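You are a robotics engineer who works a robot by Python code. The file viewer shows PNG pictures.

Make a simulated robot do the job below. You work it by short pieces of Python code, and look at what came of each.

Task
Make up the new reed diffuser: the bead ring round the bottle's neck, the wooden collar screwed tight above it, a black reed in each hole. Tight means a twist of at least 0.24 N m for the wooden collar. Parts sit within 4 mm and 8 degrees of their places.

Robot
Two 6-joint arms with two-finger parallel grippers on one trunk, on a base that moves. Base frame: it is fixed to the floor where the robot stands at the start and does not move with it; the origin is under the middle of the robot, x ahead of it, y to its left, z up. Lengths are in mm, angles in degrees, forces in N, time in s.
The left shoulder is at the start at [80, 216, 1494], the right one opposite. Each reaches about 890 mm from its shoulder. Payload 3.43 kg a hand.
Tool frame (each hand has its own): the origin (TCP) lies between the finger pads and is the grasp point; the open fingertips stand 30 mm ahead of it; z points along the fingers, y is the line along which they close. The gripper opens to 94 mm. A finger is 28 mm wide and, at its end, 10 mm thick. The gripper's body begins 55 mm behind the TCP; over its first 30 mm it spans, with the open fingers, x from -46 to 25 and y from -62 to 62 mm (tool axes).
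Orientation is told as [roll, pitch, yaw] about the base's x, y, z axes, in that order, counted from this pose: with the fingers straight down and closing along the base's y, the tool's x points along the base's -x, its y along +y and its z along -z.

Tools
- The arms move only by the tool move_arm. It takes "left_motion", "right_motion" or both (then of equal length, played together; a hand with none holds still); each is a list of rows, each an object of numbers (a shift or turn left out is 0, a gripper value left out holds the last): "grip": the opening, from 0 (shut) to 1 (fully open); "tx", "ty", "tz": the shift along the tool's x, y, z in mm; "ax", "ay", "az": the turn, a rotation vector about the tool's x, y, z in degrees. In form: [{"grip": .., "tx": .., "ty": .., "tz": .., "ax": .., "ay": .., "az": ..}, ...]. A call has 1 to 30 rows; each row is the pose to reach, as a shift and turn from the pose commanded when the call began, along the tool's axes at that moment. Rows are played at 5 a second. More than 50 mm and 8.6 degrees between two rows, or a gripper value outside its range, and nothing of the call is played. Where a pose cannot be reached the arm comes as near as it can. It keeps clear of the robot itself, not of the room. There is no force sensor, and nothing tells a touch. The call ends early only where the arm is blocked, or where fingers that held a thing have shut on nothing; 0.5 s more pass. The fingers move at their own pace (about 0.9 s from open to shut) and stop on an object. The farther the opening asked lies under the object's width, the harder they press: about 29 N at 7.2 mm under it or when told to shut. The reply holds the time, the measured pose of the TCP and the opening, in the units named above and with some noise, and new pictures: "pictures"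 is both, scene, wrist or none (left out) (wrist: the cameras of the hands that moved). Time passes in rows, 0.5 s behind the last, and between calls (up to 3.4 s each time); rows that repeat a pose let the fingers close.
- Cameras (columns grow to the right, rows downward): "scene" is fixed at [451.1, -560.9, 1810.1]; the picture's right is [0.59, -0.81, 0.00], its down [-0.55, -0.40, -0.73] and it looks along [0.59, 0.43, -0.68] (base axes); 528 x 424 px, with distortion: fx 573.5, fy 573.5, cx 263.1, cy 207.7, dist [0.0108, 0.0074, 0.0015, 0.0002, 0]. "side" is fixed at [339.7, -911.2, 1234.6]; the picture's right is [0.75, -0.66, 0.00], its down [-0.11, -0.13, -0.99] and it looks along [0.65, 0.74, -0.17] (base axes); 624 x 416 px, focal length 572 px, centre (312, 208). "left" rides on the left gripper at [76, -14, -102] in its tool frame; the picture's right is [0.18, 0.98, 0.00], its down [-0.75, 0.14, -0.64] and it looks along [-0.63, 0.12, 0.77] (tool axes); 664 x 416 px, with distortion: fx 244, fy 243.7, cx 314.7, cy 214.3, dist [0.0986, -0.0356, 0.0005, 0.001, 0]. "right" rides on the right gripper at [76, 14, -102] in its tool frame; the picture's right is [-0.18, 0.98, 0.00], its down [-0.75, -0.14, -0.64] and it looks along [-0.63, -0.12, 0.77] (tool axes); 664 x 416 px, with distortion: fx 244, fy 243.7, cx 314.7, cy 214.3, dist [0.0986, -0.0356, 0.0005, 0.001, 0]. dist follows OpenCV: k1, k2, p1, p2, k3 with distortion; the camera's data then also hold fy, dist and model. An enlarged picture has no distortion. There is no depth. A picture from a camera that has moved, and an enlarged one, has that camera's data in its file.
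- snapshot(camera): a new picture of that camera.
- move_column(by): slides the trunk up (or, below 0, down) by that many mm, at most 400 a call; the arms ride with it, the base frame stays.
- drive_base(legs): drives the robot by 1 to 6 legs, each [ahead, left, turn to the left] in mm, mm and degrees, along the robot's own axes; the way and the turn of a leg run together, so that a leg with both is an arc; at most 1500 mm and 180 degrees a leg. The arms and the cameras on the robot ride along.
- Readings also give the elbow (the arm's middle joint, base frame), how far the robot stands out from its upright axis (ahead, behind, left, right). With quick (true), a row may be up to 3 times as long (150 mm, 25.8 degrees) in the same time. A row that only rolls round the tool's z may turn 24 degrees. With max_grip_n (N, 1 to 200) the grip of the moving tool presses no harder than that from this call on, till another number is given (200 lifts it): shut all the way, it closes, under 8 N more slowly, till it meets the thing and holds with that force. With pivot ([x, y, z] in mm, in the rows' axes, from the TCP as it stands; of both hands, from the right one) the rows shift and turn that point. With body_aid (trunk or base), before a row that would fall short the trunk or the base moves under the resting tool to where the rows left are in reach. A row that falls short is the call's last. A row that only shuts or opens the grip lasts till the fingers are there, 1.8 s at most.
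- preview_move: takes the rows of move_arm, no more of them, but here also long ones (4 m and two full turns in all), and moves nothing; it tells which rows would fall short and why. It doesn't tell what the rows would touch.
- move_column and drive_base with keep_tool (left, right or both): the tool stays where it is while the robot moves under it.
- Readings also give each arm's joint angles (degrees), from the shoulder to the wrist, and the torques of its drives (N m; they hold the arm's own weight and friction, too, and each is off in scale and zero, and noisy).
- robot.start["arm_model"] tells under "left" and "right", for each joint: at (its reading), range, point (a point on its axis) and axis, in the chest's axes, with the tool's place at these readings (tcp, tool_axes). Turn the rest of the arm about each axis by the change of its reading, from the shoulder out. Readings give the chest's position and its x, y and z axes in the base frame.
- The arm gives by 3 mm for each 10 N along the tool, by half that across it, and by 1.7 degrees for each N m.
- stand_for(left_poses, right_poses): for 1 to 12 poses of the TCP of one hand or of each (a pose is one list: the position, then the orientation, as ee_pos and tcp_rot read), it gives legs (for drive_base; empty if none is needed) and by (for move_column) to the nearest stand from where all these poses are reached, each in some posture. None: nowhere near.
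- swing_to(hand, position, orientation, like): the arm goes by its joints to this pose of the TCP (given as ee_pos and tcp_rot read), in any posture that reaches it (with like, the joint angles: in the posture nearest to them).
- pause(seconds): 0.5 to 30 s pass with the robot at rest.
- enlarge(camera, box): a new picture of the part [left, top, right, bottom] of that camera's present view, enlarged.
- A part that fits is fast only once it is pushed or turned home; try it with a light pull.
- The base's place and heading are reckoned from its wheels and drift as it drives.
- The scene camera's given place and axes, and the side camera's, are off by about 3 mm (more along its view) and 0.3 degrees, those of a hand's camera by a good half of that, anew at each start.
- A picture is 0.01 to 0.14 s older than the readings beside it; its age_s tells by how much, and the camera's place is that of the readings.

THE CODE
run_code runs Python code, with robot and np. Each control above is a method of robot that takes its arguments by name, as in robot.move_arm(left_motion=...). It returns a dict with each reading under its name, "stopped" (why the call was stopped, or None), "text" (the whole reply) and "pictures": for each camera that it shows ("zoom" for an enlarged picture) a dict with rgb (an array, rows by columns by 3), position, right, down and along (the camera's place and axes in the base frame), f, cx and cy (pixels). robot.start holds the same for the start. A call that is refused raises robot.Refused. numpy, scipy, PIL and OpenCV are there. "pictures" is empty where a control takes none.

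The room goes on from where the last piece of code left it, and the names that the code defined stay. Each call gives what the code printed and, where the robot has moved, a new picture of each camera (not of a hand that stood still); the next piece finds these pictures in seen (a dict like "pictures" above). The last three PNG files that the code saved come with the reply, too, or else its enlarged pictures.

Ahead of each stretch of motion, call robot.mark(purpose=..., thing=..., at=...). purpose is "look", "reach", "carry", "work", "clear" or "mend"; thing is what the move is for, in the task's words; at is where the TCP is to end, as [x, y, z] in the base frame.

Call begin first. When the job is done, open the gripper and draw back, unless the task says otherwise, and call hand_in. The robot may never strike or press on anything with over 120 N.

Request:
begin()

```text
The code runs in /workdir/runs/start0.
clock: 0.0
left_ee_pos: [629.5, 100.2, 1127.0]
left_tcp_rot: [0.1, 0.0, 0.0]
left_grip_width: 93.8
left_joint angles: [-11.9, 39.1, 0.0, 75.3, 0.0, -114.4, 11.9]
left_joint torques: [1.24, 23.22, 0.11, 5.97, 0.07, -0.12, 0.14]
left_elbow: [328.3, 163.0, 1237.6]
right_ee_pos: [404.5, -290.2, 1000.1]
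right_tcp_rot: [0.0, 0.1, 0.0]
right_grip_width: 93.9
right_joint angles: [12.9, -2.4, 0.0, 112.6, 0.0, -110.2, -12.9]
right_joint torques: [-0.34, 8.57, 0.45, 6.14, -0.05, -0.06, -0.04]
right_elbow: [99.1, -221.0, 1130.2]
trunk travel left (down, up): [-825.0, 15.0]
robot x, y, heading: [-0.5, -2.2, -0.2]
stands out: [677.0, 399.0, 369.0, 375.0]
chest position: [1.3, -0.3, 1493.8]
chest axes: [[1.0, 0.0, -0.0002], [0.0, 1.0, 0.0], [0.0002, 0.0, 1.0]]
at 0 s; pictures: scene, right, left, side
```

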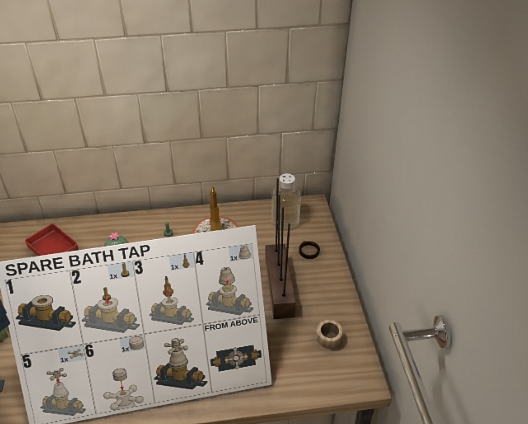

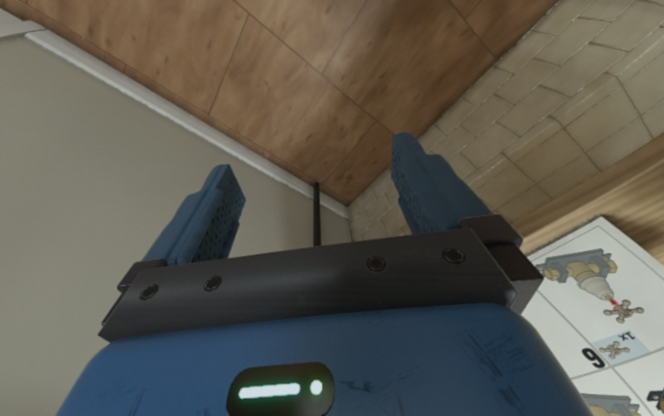

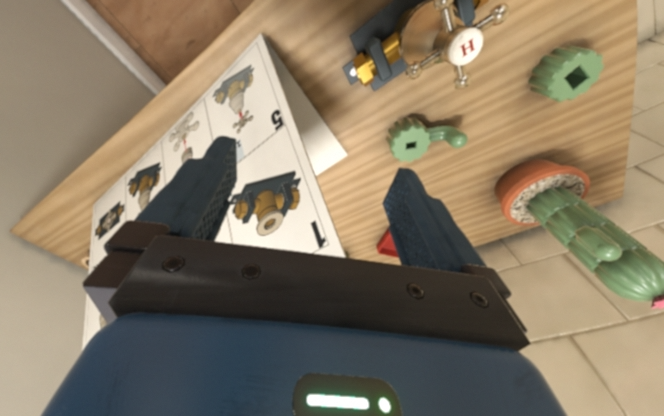

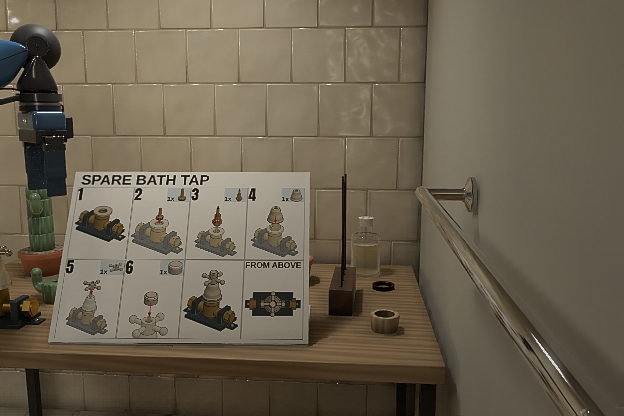

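```python
import pprint
print(robot.start.keys())
pprint.pprint(robot.start['arm_model'])
from PIL import Image
def sv(p,name):
    Image.fromarray(p['rgb']).save(name)
r=robot.enlarge(camera='scene',box=[250,160,370,360]); z=r['pictures']['zoom']; sv(z,'a.png'); print({k:v for k,v in z.items() if k!='rgb'}, z['rgb'].shape)
r=robot.enlarge(camera='side',box=[300,165,440,345]); z=r['pictures']['zoom']; sv(z,'b.png'); print({k:v for k,v in z.items() if k!='rgb'}, z['rgb'].shape)
print(r['text'])
```

```text
dict_keys(['stopped', 'text', 'clock', 'left_ee_pos', 'left_tcp_rot', 'left_grip_width', 'left_joint angles', 'left_joint torques', 'left_elbow', 'right_ee_pos', 'right_tcp_rot', 'right_grip_width', 'right_joint angles', 'right_joint torques', 'right_elbow', 'trunk travel left (down, up)', 'robot x, y, heading', 'stands out', 'chest position', 'chest axes', 'pictures', 'arm_model'])
{'left': {'at': [-11.86, 39.06, 0.0, 75.31, 0.01, -114.36, 11.9],
          'axis': [[-0.0002, 0.0, 1.0],
                   [-0.2056, -0.9786, 0.0],
                   [0.0, 0.0, 0.0],
                   [-0.2056, -0.9786, 0.0],
                   [-0.8914, 0.1872, -0.4128],
                   [-0.2057, -0.9786, 0.0002],
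                   [-0.0003, 0.0003, 1.0]],
          'point': [[79.6, 215.7, 102.1],
                    [79.6, 215.7, 0.2],
                    [146.7, 201.6, -84.2],
                    [331.3, 162.8, -257.8],
                    [436.9, 140.7, -249.6],
                    [629.3, 100.2, -160.4],
                    [629.4, 100.2, -230.4]],
          'range': [[-107.0, 107.0],
                    [-66.0, 124.0],
                    [0.0, 0.0],
                    [2.0, 147.0],
                    [-164.0, 164.0],
                    [-115.0, 115.0],
                    [-172.0, 172.0]],
          'slides': [False, False, False, False, False, False, False],
          'tcp': [629.4, 100.2, -365.4],
          'tool_axes': [[-1.0, -0.0006, -0.0003],
                        [-0.0006, 1.0, -0.0003],
                        [0.0003, -0.0003, -1.0]]},
 'right': {'at': [12.91, -2.39, 0.0, 112.59, -0.01, -110.19, -12.92],
           'axis': [[0.0002, 0.0, -1.0],
                    [-0.2235, -0.9747, 0.0],
                    [0.0, 0.0, 0.0],
                    [-0.2235, -0.9747, 0.0],
                    [0.9147, -0.2097, 0.3454],
                    [-0.2235, -0.9747, 0.0001],
                    [0.0002, -0.0001, -1.0]],
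           'point': [[79.6, -215.6, 102.1],
                     [79.6, -215.6, 0.2],
                     [75.2, -214.6, -108.4],
                     [101.0, -220.5, -363.4],
                     [206.4, -244.6, -363.1],
                     [403.9, -289.9, -288.5],
                     [404.0, -289.9, -358.5]],
           'range': [[-107.0, 107.0],
                     [-66.0, 124.0],
                     [0.0, 0.0],
                     [2.0, 147.0],
                     [-164.0, 164.0],
                     [-115.0, 115.0],
                     [-172.0, 172.0]],
           'slides': [False, False, False, False, False, False, False],
           'tcp': [404.0, -290.0, -493.5],
           'tool_axes': [[-1.0, -0.0001, -0.0002],
                         [-0.0001, 1.0, -0.0001],
                         [0.0002, -0.0001, -1.0]]}}
{'position': array([ 451.1, -560.9, 1810.1]), 'right': array([ 0.5932, -0.8051,  0.    ]), 'down': array([-0.5491, -0.4046, -0.7313]), 'along': array([ 0.5888,  0.4338, -0.682 ]), 'f': 1220.8, 'cx': 164.0, 'cy': 101.4, 'age_s': 0.079} (425, 528, 3)
{'position': array([ 339.7, -911.2, 1234.6]), 'right': array([ 0.7535, -0.6574,  0.    ]), 'down': array([-0.1127, -0.1292, -0.9852]), 'along': array([ 0.6477,  0.7424, -0.1714]), 'f': 1320.7, 'cx': 178.0, 'cy': 99.4, 'age_s': 0.107} (416, 624, 3)
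2.31 times; it has an f, cx and cy of its own
at 0 s; pictures: a.png, b.png
```

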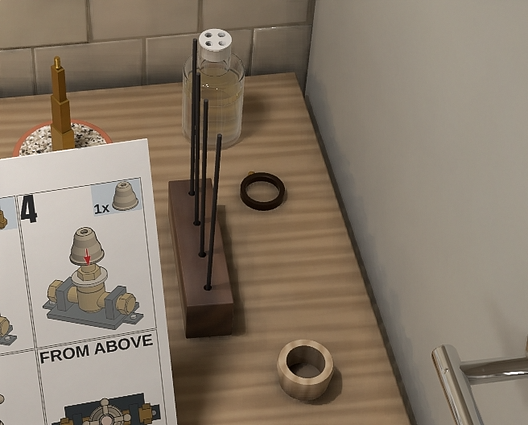

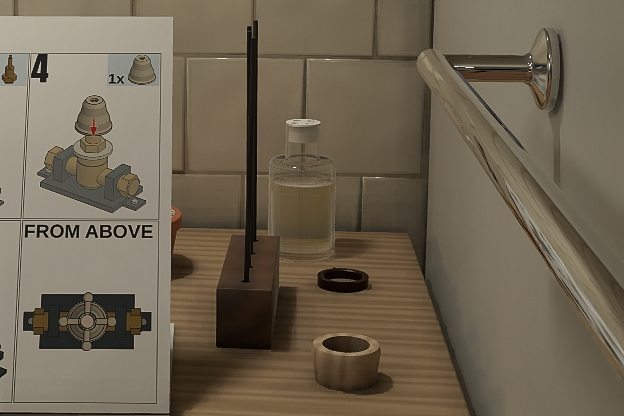

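```python
import cv2
Z={}
def zoom(cam,cx,cy,w,name,scale=1.6):
    ar={'scene':424/528,'side':416/624,'left':416/664,'right':416/664}[cam]
    h=w*ar
    r=robot.enlarge(camera=cam,box=[int(cx-w/2),int(cy-h/2),int(cx+w/2),int(cy+h/2)])
    z=r['pictures']['zoom']
    z=dict(z)
    if scale!=1:
        z['rgb']=cv2.resize(z['rgb'],None,fx=scale,fy=scale,interpolation=cv2.INTER_CUBIC)
        z['f']*=scale; z['cx']=(z['cx']+.5)*scale-.5; z['cy']=(z['cy']+.5)*scale-.5
    Z[name]=z; sv(z,name+'.png'); return z
zoom('scene',289,200,88,'sb',2); zoom('side',366,246,104,'db',2); zoom('scene',309,250,60,'sr',2)
for k in Z: print(k,{a:b for a,b in Z[k].items() if a!='rgb'})
```

```text
sb {'position': array([ 451.1, -560.9, 1810.1]), 'right': array([ 0.5932, -0.8051,  0.    ]), 'down': array([-0.5491, -0.4046, -0.7313]), 'along': array([ 0.5888,  0.4338, -0.682 ]), 'f': 6861.0, 'cx': 218.5, 'cy': 523.7, 'age_s': 0.079}
db {'position': array([ 339.7, -911.2, 1234.6]), 'right': array([ 0.7535, -0.6574,  0.    ]), 'down': array([-0.1127, -0.1292, -0.9852]), 'along': array([ 0.6477,  0.7424, -0.1714]), 'f': 6857.8, 'cx': -23.5, 'cy': -33.5, 'age_s': 0.107}
sr {'position': array([ 451.1, -560.9, 1810.1]), 'right': array([ 0.5932, -0.8051,  0.    ]), 'down': array([-0.5491, -0.4046, -0.7313]), 'along': array([ 0.5888,  0.4338, -0.682 ]), 'f': 9946.0, 'cx': -267.3, 'cy': -299.1, 'age_s': 0.079}
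at 0 s; pictures: sb.png, db.png, sr.png
```

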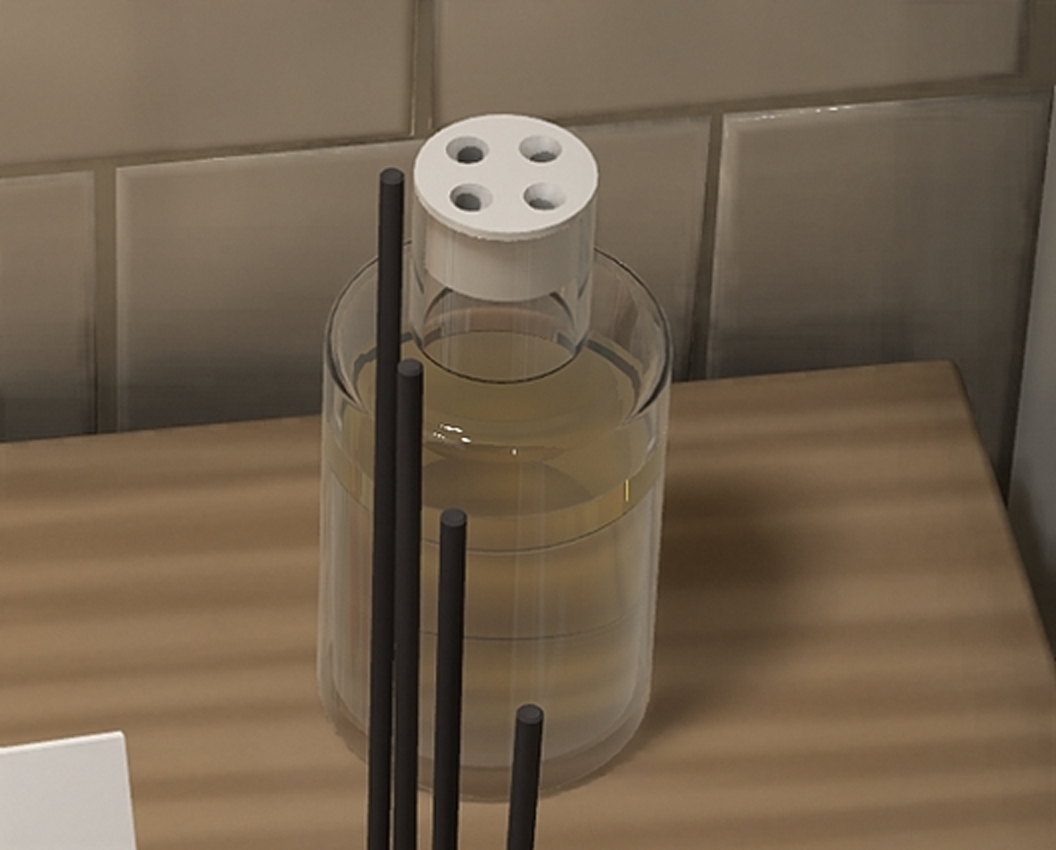

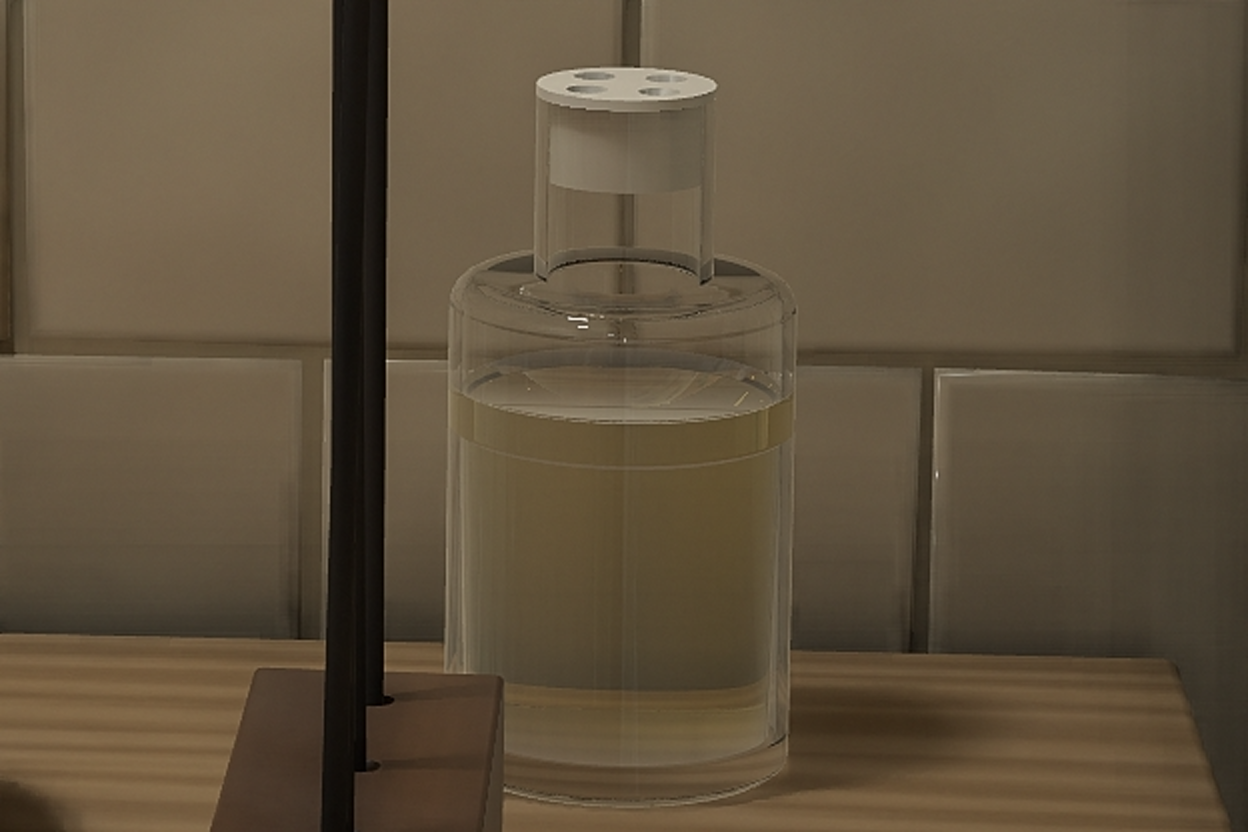

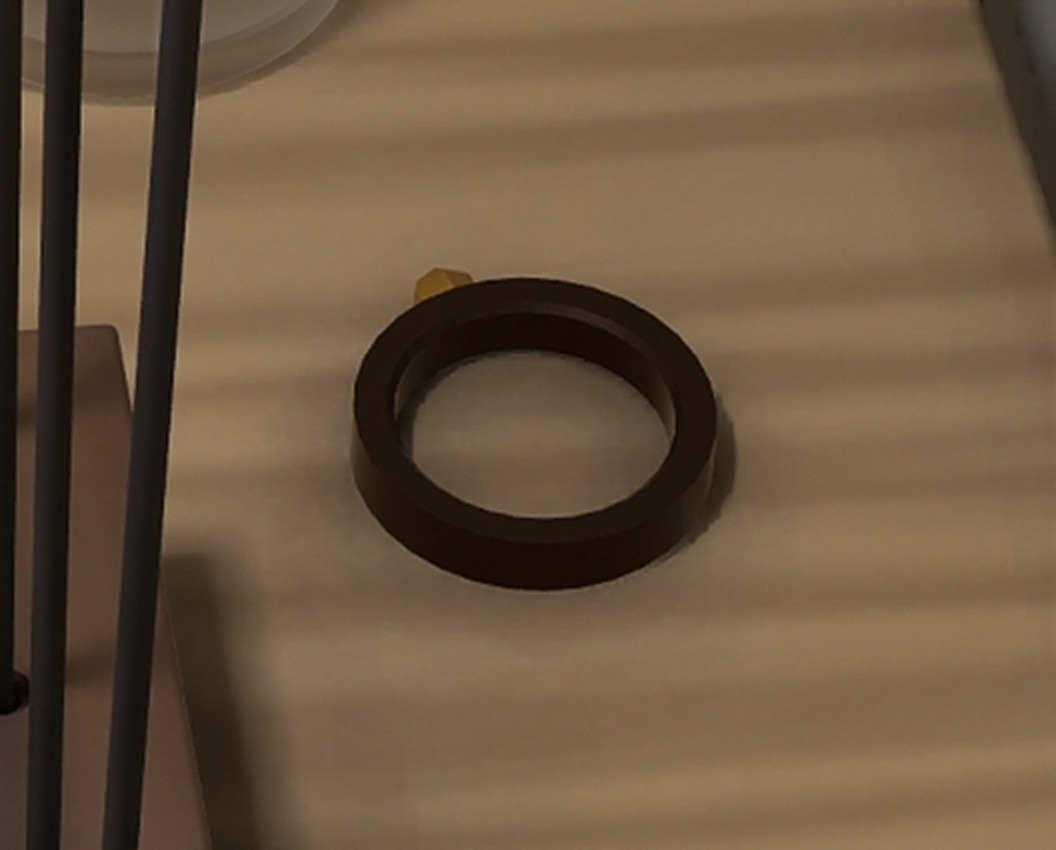

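```python
zoom('side',383,287,72,'dr',1.6); zoom('side',385,321,72,'dc',1.6); zoom('scene',329,333,66,'sc',1.6)
```

```text
at 0 s; pictures: dr.png, dc.png, sc.png
```

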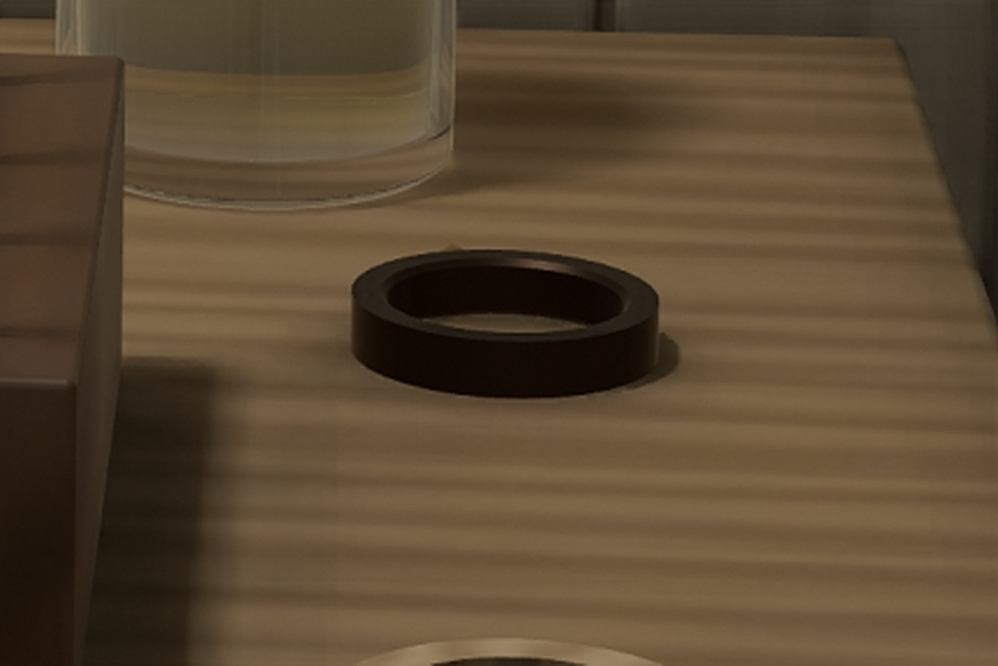

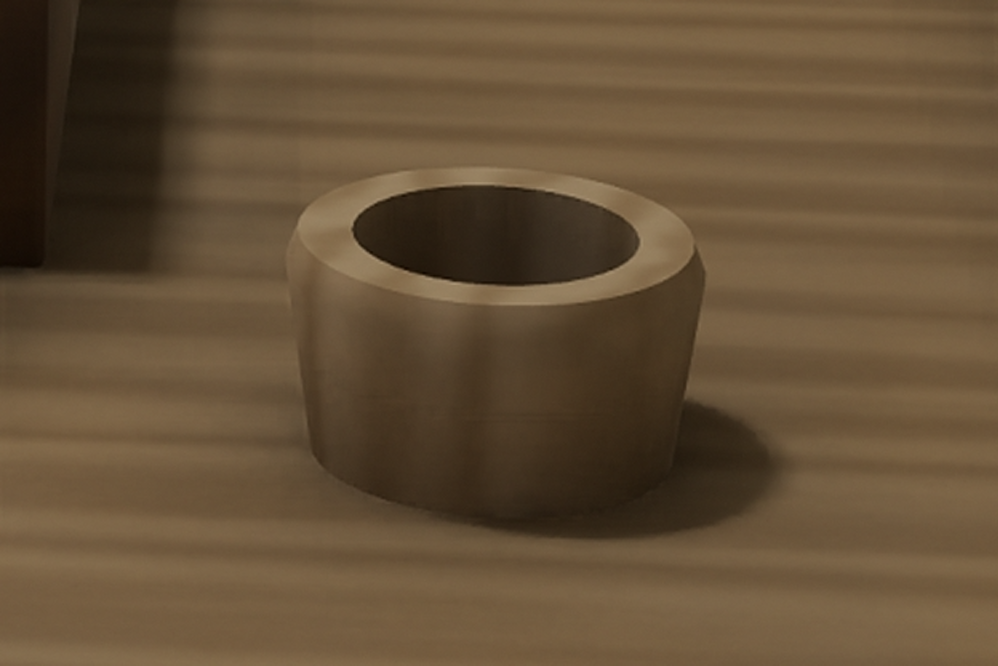

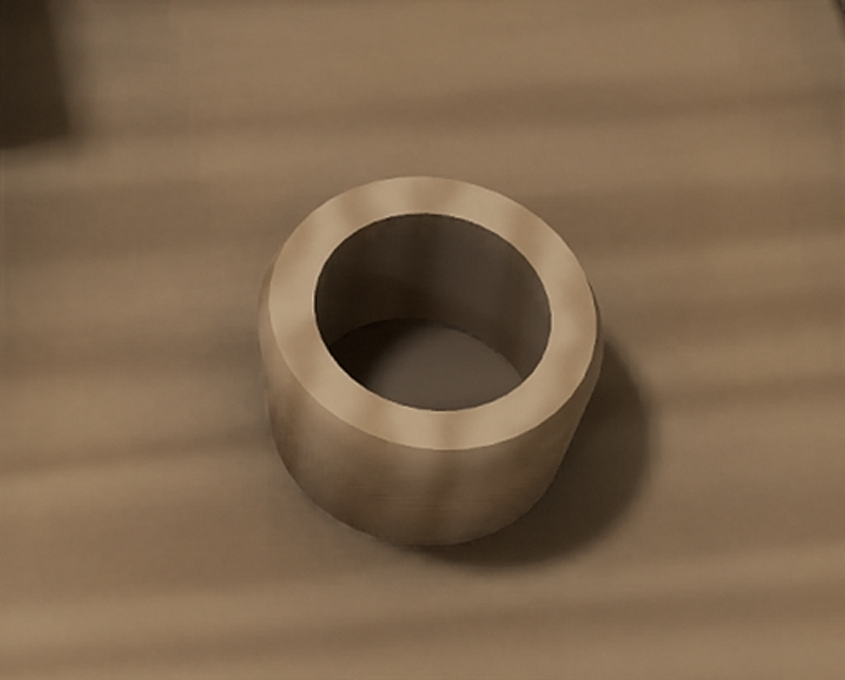

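```python
zoom('side',344,290,96,'dk',1.6); zoom('side',344,190,72,'dt',1.6); zoom('scene',282,281,100,'sk',1.6)
```

```text
at 0 s; pictures: dk.png, dt.png, sk.png
```

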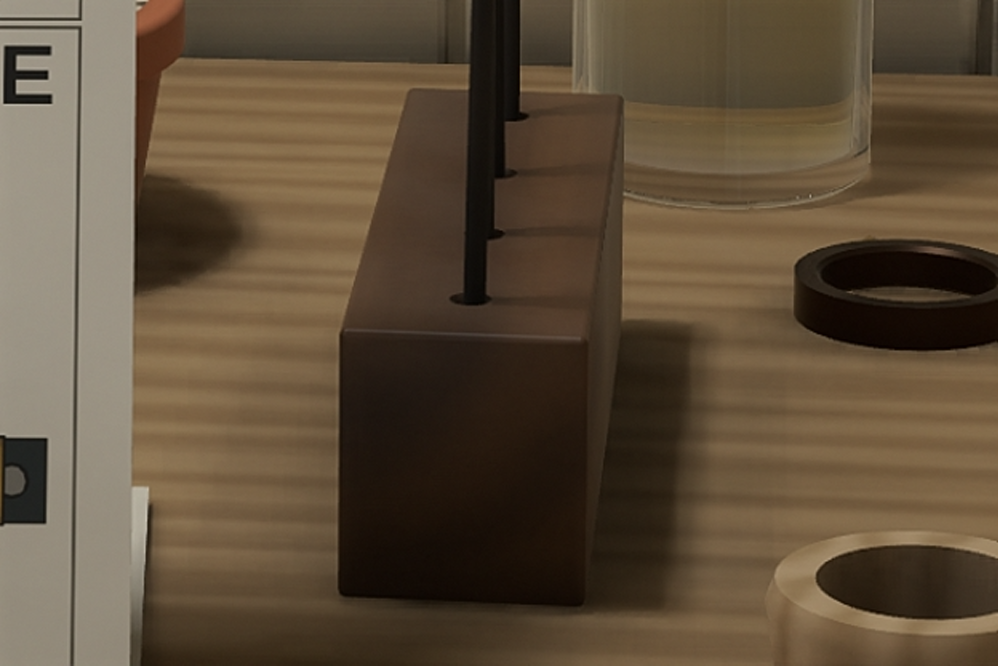

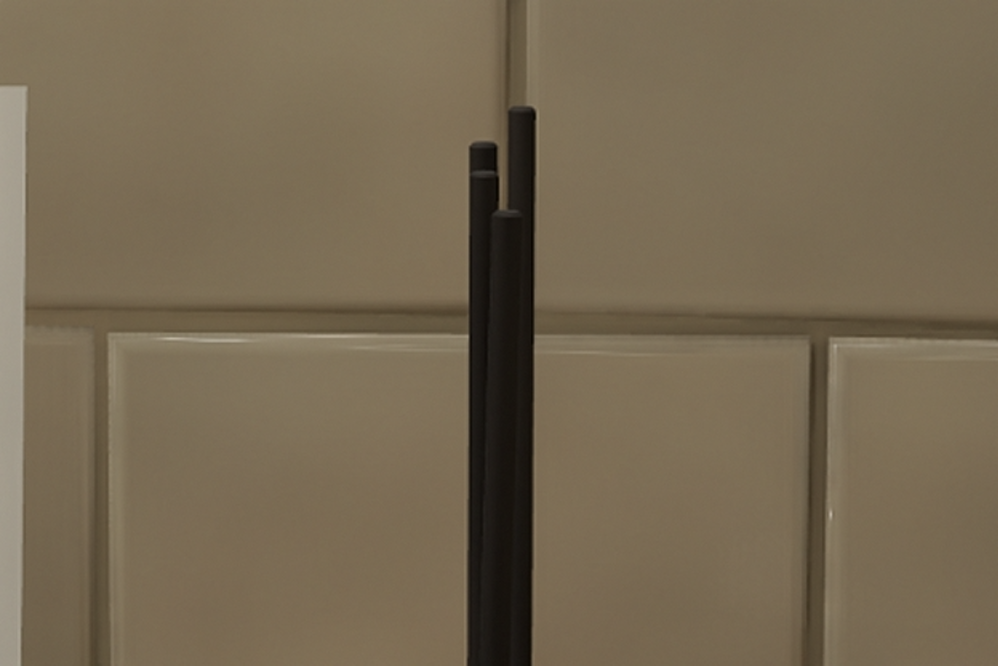

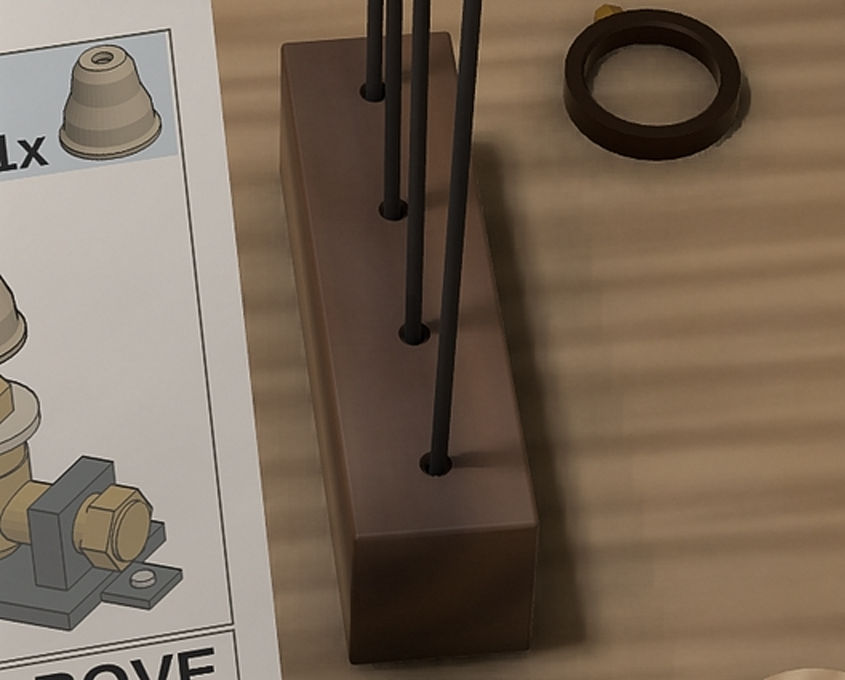

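```python
np.set_printoptions(precision=1,suppress=True,linewidth=160)
def ray(p,u,v):
    if 'dist' in p and p.get('dist') is not None:
        K=np.array([[p['f'],0,p['cx']],[0,p.get('fy',p['f']),p['cy']],[0,0,1]])
        x,y=cv2.undistortPoints(np.array([[[u,v]]],float),K,np.array(p['dist'],float))[0,0]
    else: x,y=(u-p['cx'])/p['f'],(v-p['cy'])/p['f']
    d=np.array(p['along'])+x*np.array(p['right'])+y*np.array(p['down'])
    return np.array(p['position'],float),d/np.linalg.norm(d)
def proj(p,X):
    X=np.atleast_2d(X)-np.array(p['position']); c=np.stack([X@np.array(p['right']),X@np.array(p['down']),X@np.array(p['along'])],1)
    if 'dist' in p and p.get('dist') is not None:
        K=np.array([[p['f'],0,p['cx']],[0,p.get('fy',p['f']),p['cy']],[0,0,1]])
        return cv2.projectPoints(c,np.zeros(3),np.zeros(3),K,np.array(p['dist'],float))[0][:,0]
    return np.stack([p['cx']+p['f']*c[:,0]/c[:,2],p['cy']+p['f']*c[:,1]/c[:,2]],1)
def tri(*obs):
    A=np.zeros((3,3));b=np.zeros(3);R=[]
    for p,u,v in obs:
        o,d=ray(Z[p] if isinstance(p,str) else p,u,v);M=np.eye(3)-np.outer(d,d);A+=M;b+=M@o;R.append((o,M))
    X=np.linalg.solve(A,b)
    return X,[round(float(np.linalg.norm(M@(X-o))),1) for o,M in R]
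def onz(p,u,v,z):
    o,d=ray(Z[p] if isinstance(p,str) else p,u,v);return o+d*(z-o[2])/d[2]
Z['S0']=robot.start['pictures']['scene'];Z['D0']=robot.start['pictures']['side'];Z['L0']=robot.start['pictures']['left'];Z['R0']=robot.start['pictures']['right']
print({a:b for a,b in Z['L0'].items() if a!='rgb'})
print('cap',tri(('sb',506,174),('db',627,85)))
for a,b in [((467,150),(594,76)),((541,149),(666,78)),((470,197),(587,90)),((544,196),(659,92))]: print('hole',tri(('sb',*a),('db',*b)))
print('ring top',tri(('sr',535,410),('dr',505,296)))
print('collar top',tri(('sc',433,312),('dc',496,235)))
for a,b in [((391,176),(522,109)),((410,367),(483,145)),((453,517),(484,174)),((529,713),(506,213))]: print('reed top',tri(('sb',*a),('dt',*b)))
for a,b in [((372,91),(512,116)),((392,209),(499,173)),((413,333),(485,234)),((435,463),(470,298))]: print('reed hole',tri(('sk',*a),('dk',*b)))
for a,b in [((356,537),(342,333)),((537,522),(586,339)),((283,44),(409,89)),((447,33),(622,95)),((351,662),(340,595)),((529,649),(583,604))]: print('block',tri(('sk',*a),('dk',*b)))
print('table back right',tri(('sb',955,361),('db',1170,660)))
print('table front right',tri(('S0',391,399),('D0',445,366)))
print('card TR',tri(('S0',256,225),('D0',310,172)),'BR',tri(('S0',271,384),('D0',309,344)))
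print('rail end',tri(('S0',394,327),('D0',421,191)),'mount',tri(('S0',442,331),('D0',472,194)))
```

```text
{'position': array([ 554.7,   86.8, 1230.4]), 'right': array([-0.2,  1. , -0. ]), 'down': array([0.8, 0.1, 0.6]), 'along': array([ 0.6,  0.1, -0.8]), 'f': 244.0, 'cx': 314.7, 'cy': 214.3, 'fy': 243.7, 'dist': array([ 0.1, -0. ,  0. ,  0. ,  0. ]), 'model': 'radial', 'age_s': 0.026}
cap (array([1271.8,  -26.2,  988.4]), [3.1, 3.1])
hole (array([1273. ,  -16.5,  988.6]), [3.0, 3.0])
hole (array([1281.2,  -27.6,  988.7]), [3.0, 3.0])
hole (array([1262.5,  -24.6,  988.3]), [3.1, 3.1])
hole (array([1270.7,  -35.6,  988.5]), [3.1, 3.1])
ring top (array([1224. , -124.6,  864.1]), [3.3, 3.3])
collar top (array([1051.2, -282.2,  884.2]), [3.2, 3.2])
reed top (array([1145.4,  -86.9, 1103.8]), [2.8, 2.8])
reed top (array([1109.6, -115.8, 1103.9]), [2.7, 2.7])
reed top (array([1085.5, -140.8, 1104. ]), [2.8, 2.8])
reed top (array([1057.3, -174. , 1104.2]), [2.7, 2.7])
reed hole (array([1143.2,  -89.6,  905.3]), [3.7, 3.7])
reed hole (array([1113.4, -116.7,  905.4]), [3.5, 3.5])
reed hole (array([1083.6, -143.8,  905.6]), [3.4, 3.4])
reed hole (array([1053.7, -171. ,  906. ]), [3.2, 3.2])
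block (array([1025.5, -167.9,  904.8]), [3.0, 3.0])
block (array([1054. , -200. ,  905.4]), [3.3, 3.3])
block (array([1142.6,  -61.2,  905.1]), [3.1, 3.1])
block (array([1171. ,  -93.3,  905.3]), [3.5, 3.5])
block (array([1025.4, -167.5,  856. ]), [3.2, 3.2])
block (array([1053.7, -200.2,  856.5]), [3.4, 3.4])
table back right (array([1410.4,  -49.5,  854.9]), [3.1, 3.1])
table front right (array([1008.4, -439.4,  857.5]), [3.7, 3.7])
card TR (array([1004.8, -140.3, 1122.4]), [2.1, 2.1]) BR (array([ 904.3, -250.1,  860. ]), [4.4, 4.4])
rail end (array([ 956.4, -425.8, 1123.1]), [3.1, 3.1]) mount (array([ 991.2, -483.5, 1122.1]), [2.6, 2.6])
at 0 s; pictures: none, as the robot has not moved
```

```python
zoom('side',150,110,300,'dh',1.8); zoom('scene',170,225,240,'sp',2); zoom('right',400,170,500,'ru',1.8)
```

```text
at 0 s; pictures: dh.png, sp.png, ru.png
```

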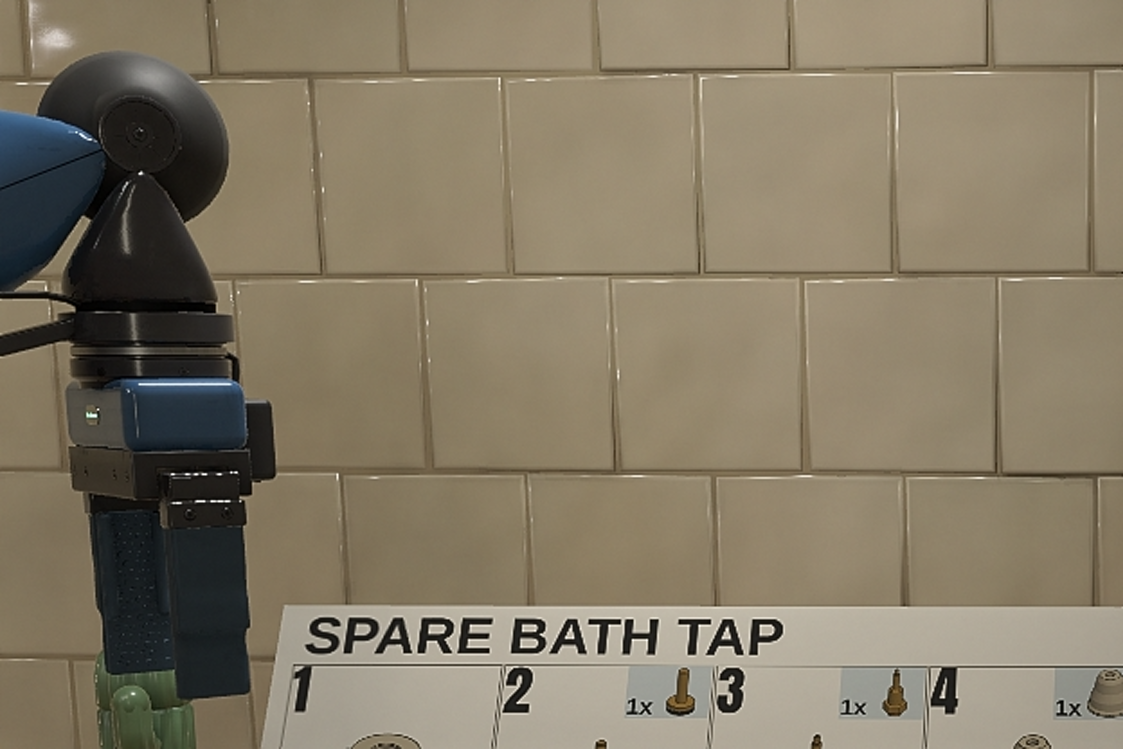

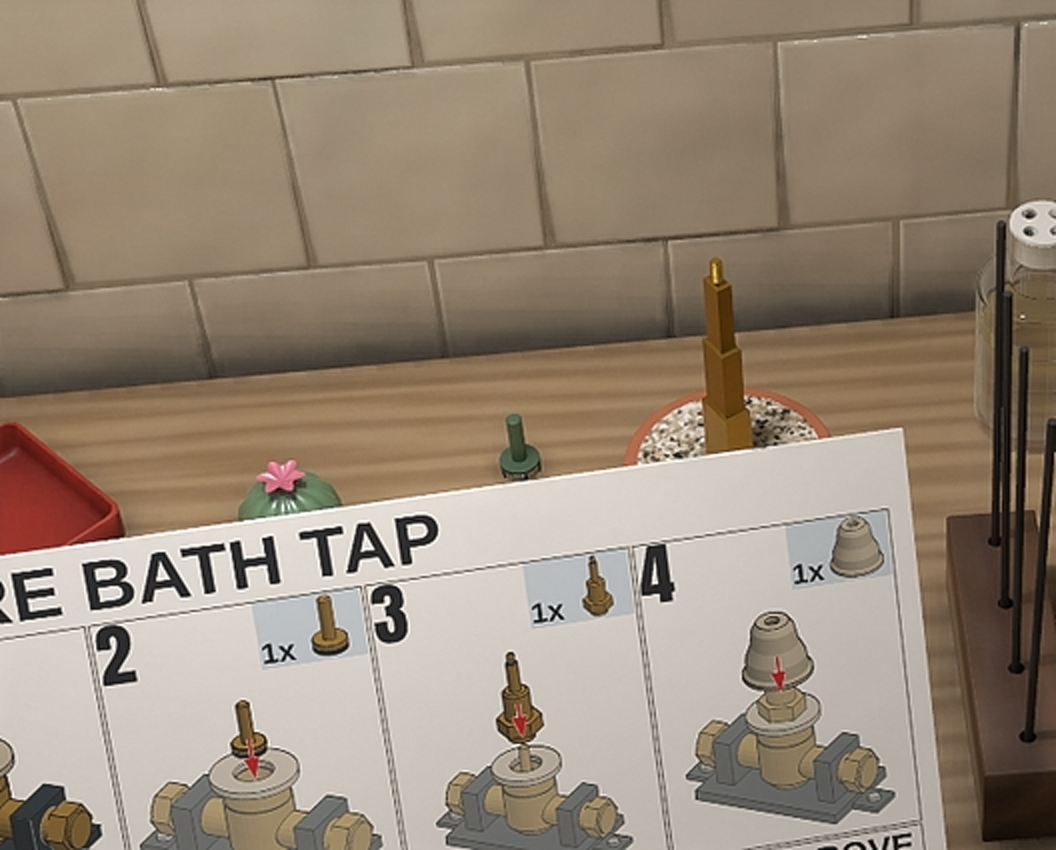

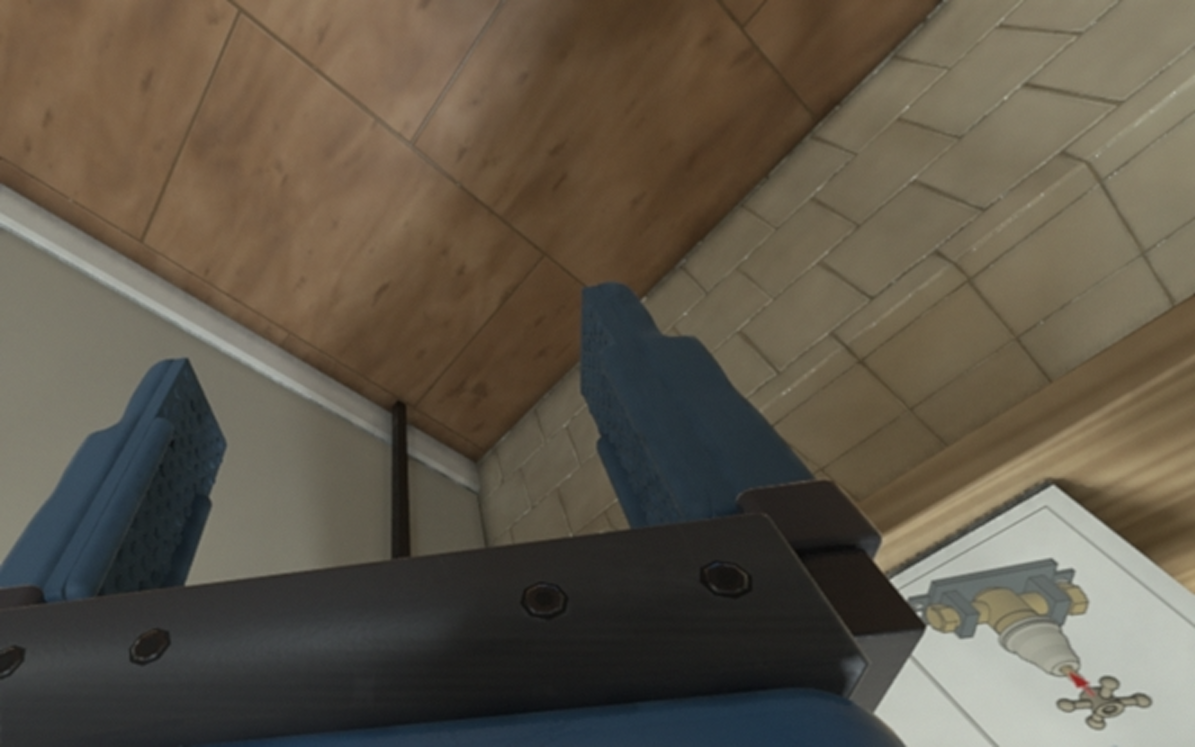

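```python
TH=np.radians(44.1); eU=np.array([np.cos(TH),np.sin(TH),0]); eV=np.array([-np.sin(TH),np.cos(TH),0]); eZ=np.array([0,0,1.])
RT=np.stack([eU,eV,eZ],1)
T=lambda X: RT.T@np.array(X,float)
B=lambda *X: RT@np.array(X if len(X)==3 else X[0],float)
print('bottle',T([1271.8,-26.2,988.4]),'ring',T([1224,-124.6,864.1]),'collar',T([1051.2,-282.2,884.2]))
print('leg foot',T(onz('ru',400,403,0)),'corner floor',T(onz('ru',478,461,0)),'wall floor',T(onz('ru',940,2,0)),T(onz('ru',0,184,0)))
print('card TL',T(tri(('dh',285,606),('L0',350,268))[0]), T(onz('dh',285,606,1122)),'card BL',T(onz('D0',48,342,858)),T(onz('L0',262,34,858)),T(onz('ru',1053,485,858)),'card back', T(onz('L0',347,155,858)))
print('card back right',T(onz('dk',148,487,857)))
print('table back edge',T(onz('sp',10,397,856)),T(onz('sp',960,314,856)))
for z in (900,915,930): print('pot rim far/left/right',z,T(onz('sp',728,391,z)),T(onz('sp',626,462,z)),T(onz('sp',830,438,z)))
for z in (1000,1030,1060,1090): print('spike',T(onz('sp',715,260,z)))
o,d=ray(Z['dk'],186,10); 
for s in (1150,1200,1250,1300): print('pot right edge',T(o+d*s))
print('rail',T(onz('S0',424,423,1123)),T(onz('D0',572,415,1123)),T(onz('D0',421,191,1123)))
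print('tile',T(tri(('sb',718,112),('db',928,366))[0]),tri(('sb',718,112),('db',928,366))[1])
print('red tray',T(onz('sp',10,425,880)),'cactus top',T(onz('sp',282,475,900)),'jumper',T(onz('sp',519,470,860)))
print('cactus',T(onz('L0',545,195,915)))
print(robot.stand_for(right_poses=[[1272,-26,980,0,0,44],[1224,-125,885,0,0,44],[1051,-282,890,0,0,44],[1272,-26,1220,0,0,44]])['text'])
zoom('side',320,265,60,'dp',1.4); zoom('scene',390,250,270,'sw',1.6)
```

```text
bottle [ 895.1 -903.9  988.4] ring [ 792.3 -941.3  864.1] collar [ 558.5 -934.2  884.2]
leg foot [ 459.3 -993.2    0. ] corner floor [  700.8 -1017.6     0. ] wall floor [698.6   7.8   0. ] [ -348.9 -1029.5     0. ]
card TL [ 592.  -382.2 1121.6] [ 600.1 -379.4 1122. ] card BL [ 455. -386.  858.] [ 448.4 -393.1  858. ] [ 451.7 -390.9  858. ] card back [ 641.7 -381.4  858. ]
card back right [ 673.1 -798.   857. ]
table back edge [ 979.4 -349.8  856. ] [ 976.6 -870.6  856. ]
pot rim far/left/right 900 [ 885.7 -735.7  900. ] [ 841.  -680.9  900. ] [ 844.2 -784.7  900. ]
pot rim far/left/right 915 [ 870.  -735.4  915. ] [ 826.  -681.5  915. ] [ 829.2 -783.6  915. ]
pot rim far/left/right 930 [ 854.3 -735.1  930. ] [ 811.1 -682.1  930. ] [ 814.2 -782.4  930. ]
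spike [ 874.3 -734.2 1000. ]
spike [ 839.4 -733.5 1030. ]
spike [ 804.6 -732.9 1060. ]
spike [ 769.8 -732.2 1090. ]
pot right edge [ 717.3 -801.6  937.7]
pot right edge [ 765.4 -797.7  924.8]
pot right edge [ 813.6 -793.8  911.9]
pot right edge [ 861.7 -789.9  899. ]
rail [ 246.3 -961.9 1123. ] [-187.8 -970.2 1123. ] [ 397.4 -975.  1123. ]
tile [ 999.9 -967.9  910.3] [3.1, 3.1]
red tray [ 931.4 -361.8  880. ] cactus top [ 855.  -509.4  900. ] jumper [ 882.5 -623.4  860. ]
cactus [ 837.2 -161.   915. ]
legs: None
by: None
at 0 s; pictures: scene, side, dp.png, sw.png
```

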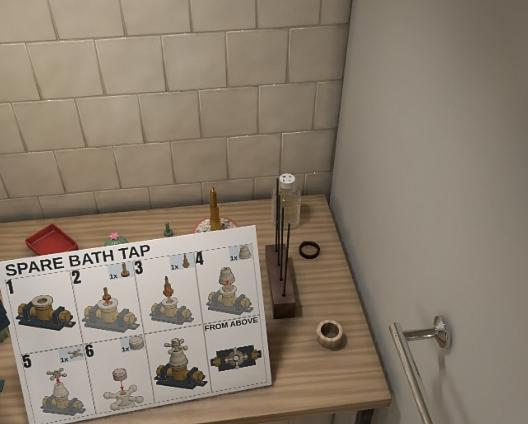

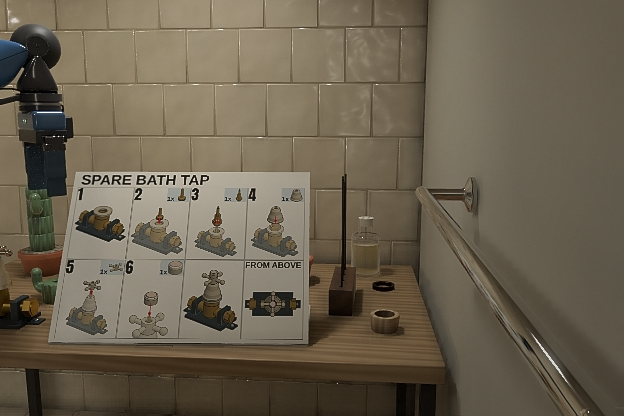

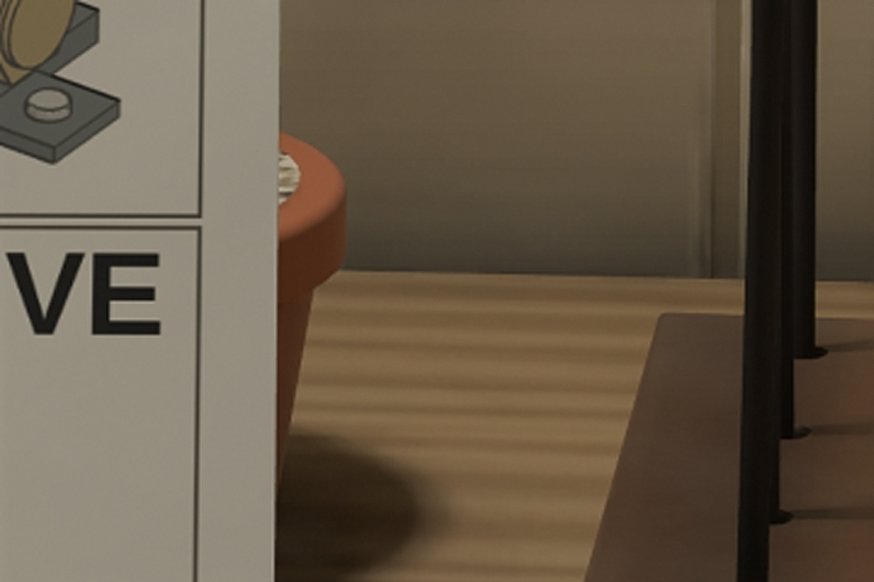

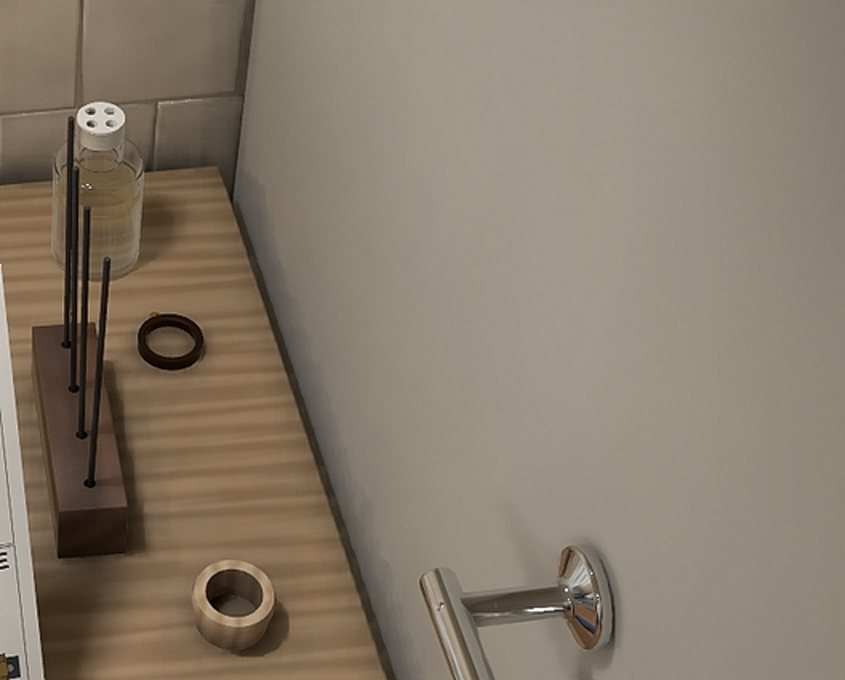

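```python
def ortho(p,z,U0,U1,V0,V1,s):
    us=np.arange(U1,U0,-s); vs=np.arange(V1,V0,-s)
    VV,UU=np.meshgrid(vs,us); P=np.stack([UU,VV,np.full_like(UU,z,dtype=float)],-1).reshape(-1,3)@RT.T
    c=(P-p['position']); dep=c@p['along']; rr=np.hypot(c@p['right'],c@p['down'])/np.maximum(dep,1e-6)
    uv=proj(p,P); uv[(dep<=0)|(rr>1.7)]=-10
    m=uv.reshape(UU.shape+(2,)).astype(np.float32)
    im=cv2.remap(p['rgb'],m[...,0],m[...,1],cv2.INTER_LINEAR)
    return im
def grid(im,U0,U1,V0,V1,s,step):
    im=im.copy()
    for u in range(int(np.ceil(U0/step)*step),int(U1),step):
        y=int((U1-u)/s); cv2.line(im,(0,y),(im.shape[1],y),(0,255,255),1); cv2.putText(im,str(u),(2,y-2),0,.4,(255,255,0),1)
    for v in range(int(np.ceil(V0/step)*step),int(V1),step):
        x=int((V1-v)/s); cv2.line(im,(x,0),(x,im.shape[0]),(0,255,255),1); cv2.putText(im,str(v),(x+2,12),0,.4,(255,255,0),1)
    return im
a=(-700,1100,-1200,800,2.2)
im=grid(ortho(Z['R0'],0,*a),*a,200); cv2.circle(im,(int(800/2.2),int(1100/2.2)),int(372/2.2),(255,0,0),1); Image.fromarray(im).save('f1.png')
a=(300,1100,-1100,300,1.5)
Image.fromarray(grid(ortho(Z['L0'],856,*a),*a,200)).save('f2.png')
for u in (33,405,427):
    o,d=ray(Z['D0'],u,400); o=T(o); d=T(d)
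    print([o+d*(U-o[0])/d[0] for U in (459,940)])
o,d=ray(Z['sw'],243,95); o=T(o); d=T(d); print('corner',o+d*(1000-o[0])/d[0])
o,d=ray(Z['D0'],424,150); o=T(o); d=T(d); print('corner',o+d*(1000-o[0])/d[0])
```

```text
[array([ 459. , -348.7,  751.8]), array([940. , -41.6, 478.3])]
[array([ 459. , -967.3,  779.8]), array([  940. , -1010.7,   522.2])]
[array([  459. , -1001.7,   781.3]), array([  940. , -1064.5,   524.6])]
corner [ 1000.  -1034.3   908.3]
corner [ 1000.  -1043.3  1136.8]
at 0 s; pictures: f1.png, f2.png
```

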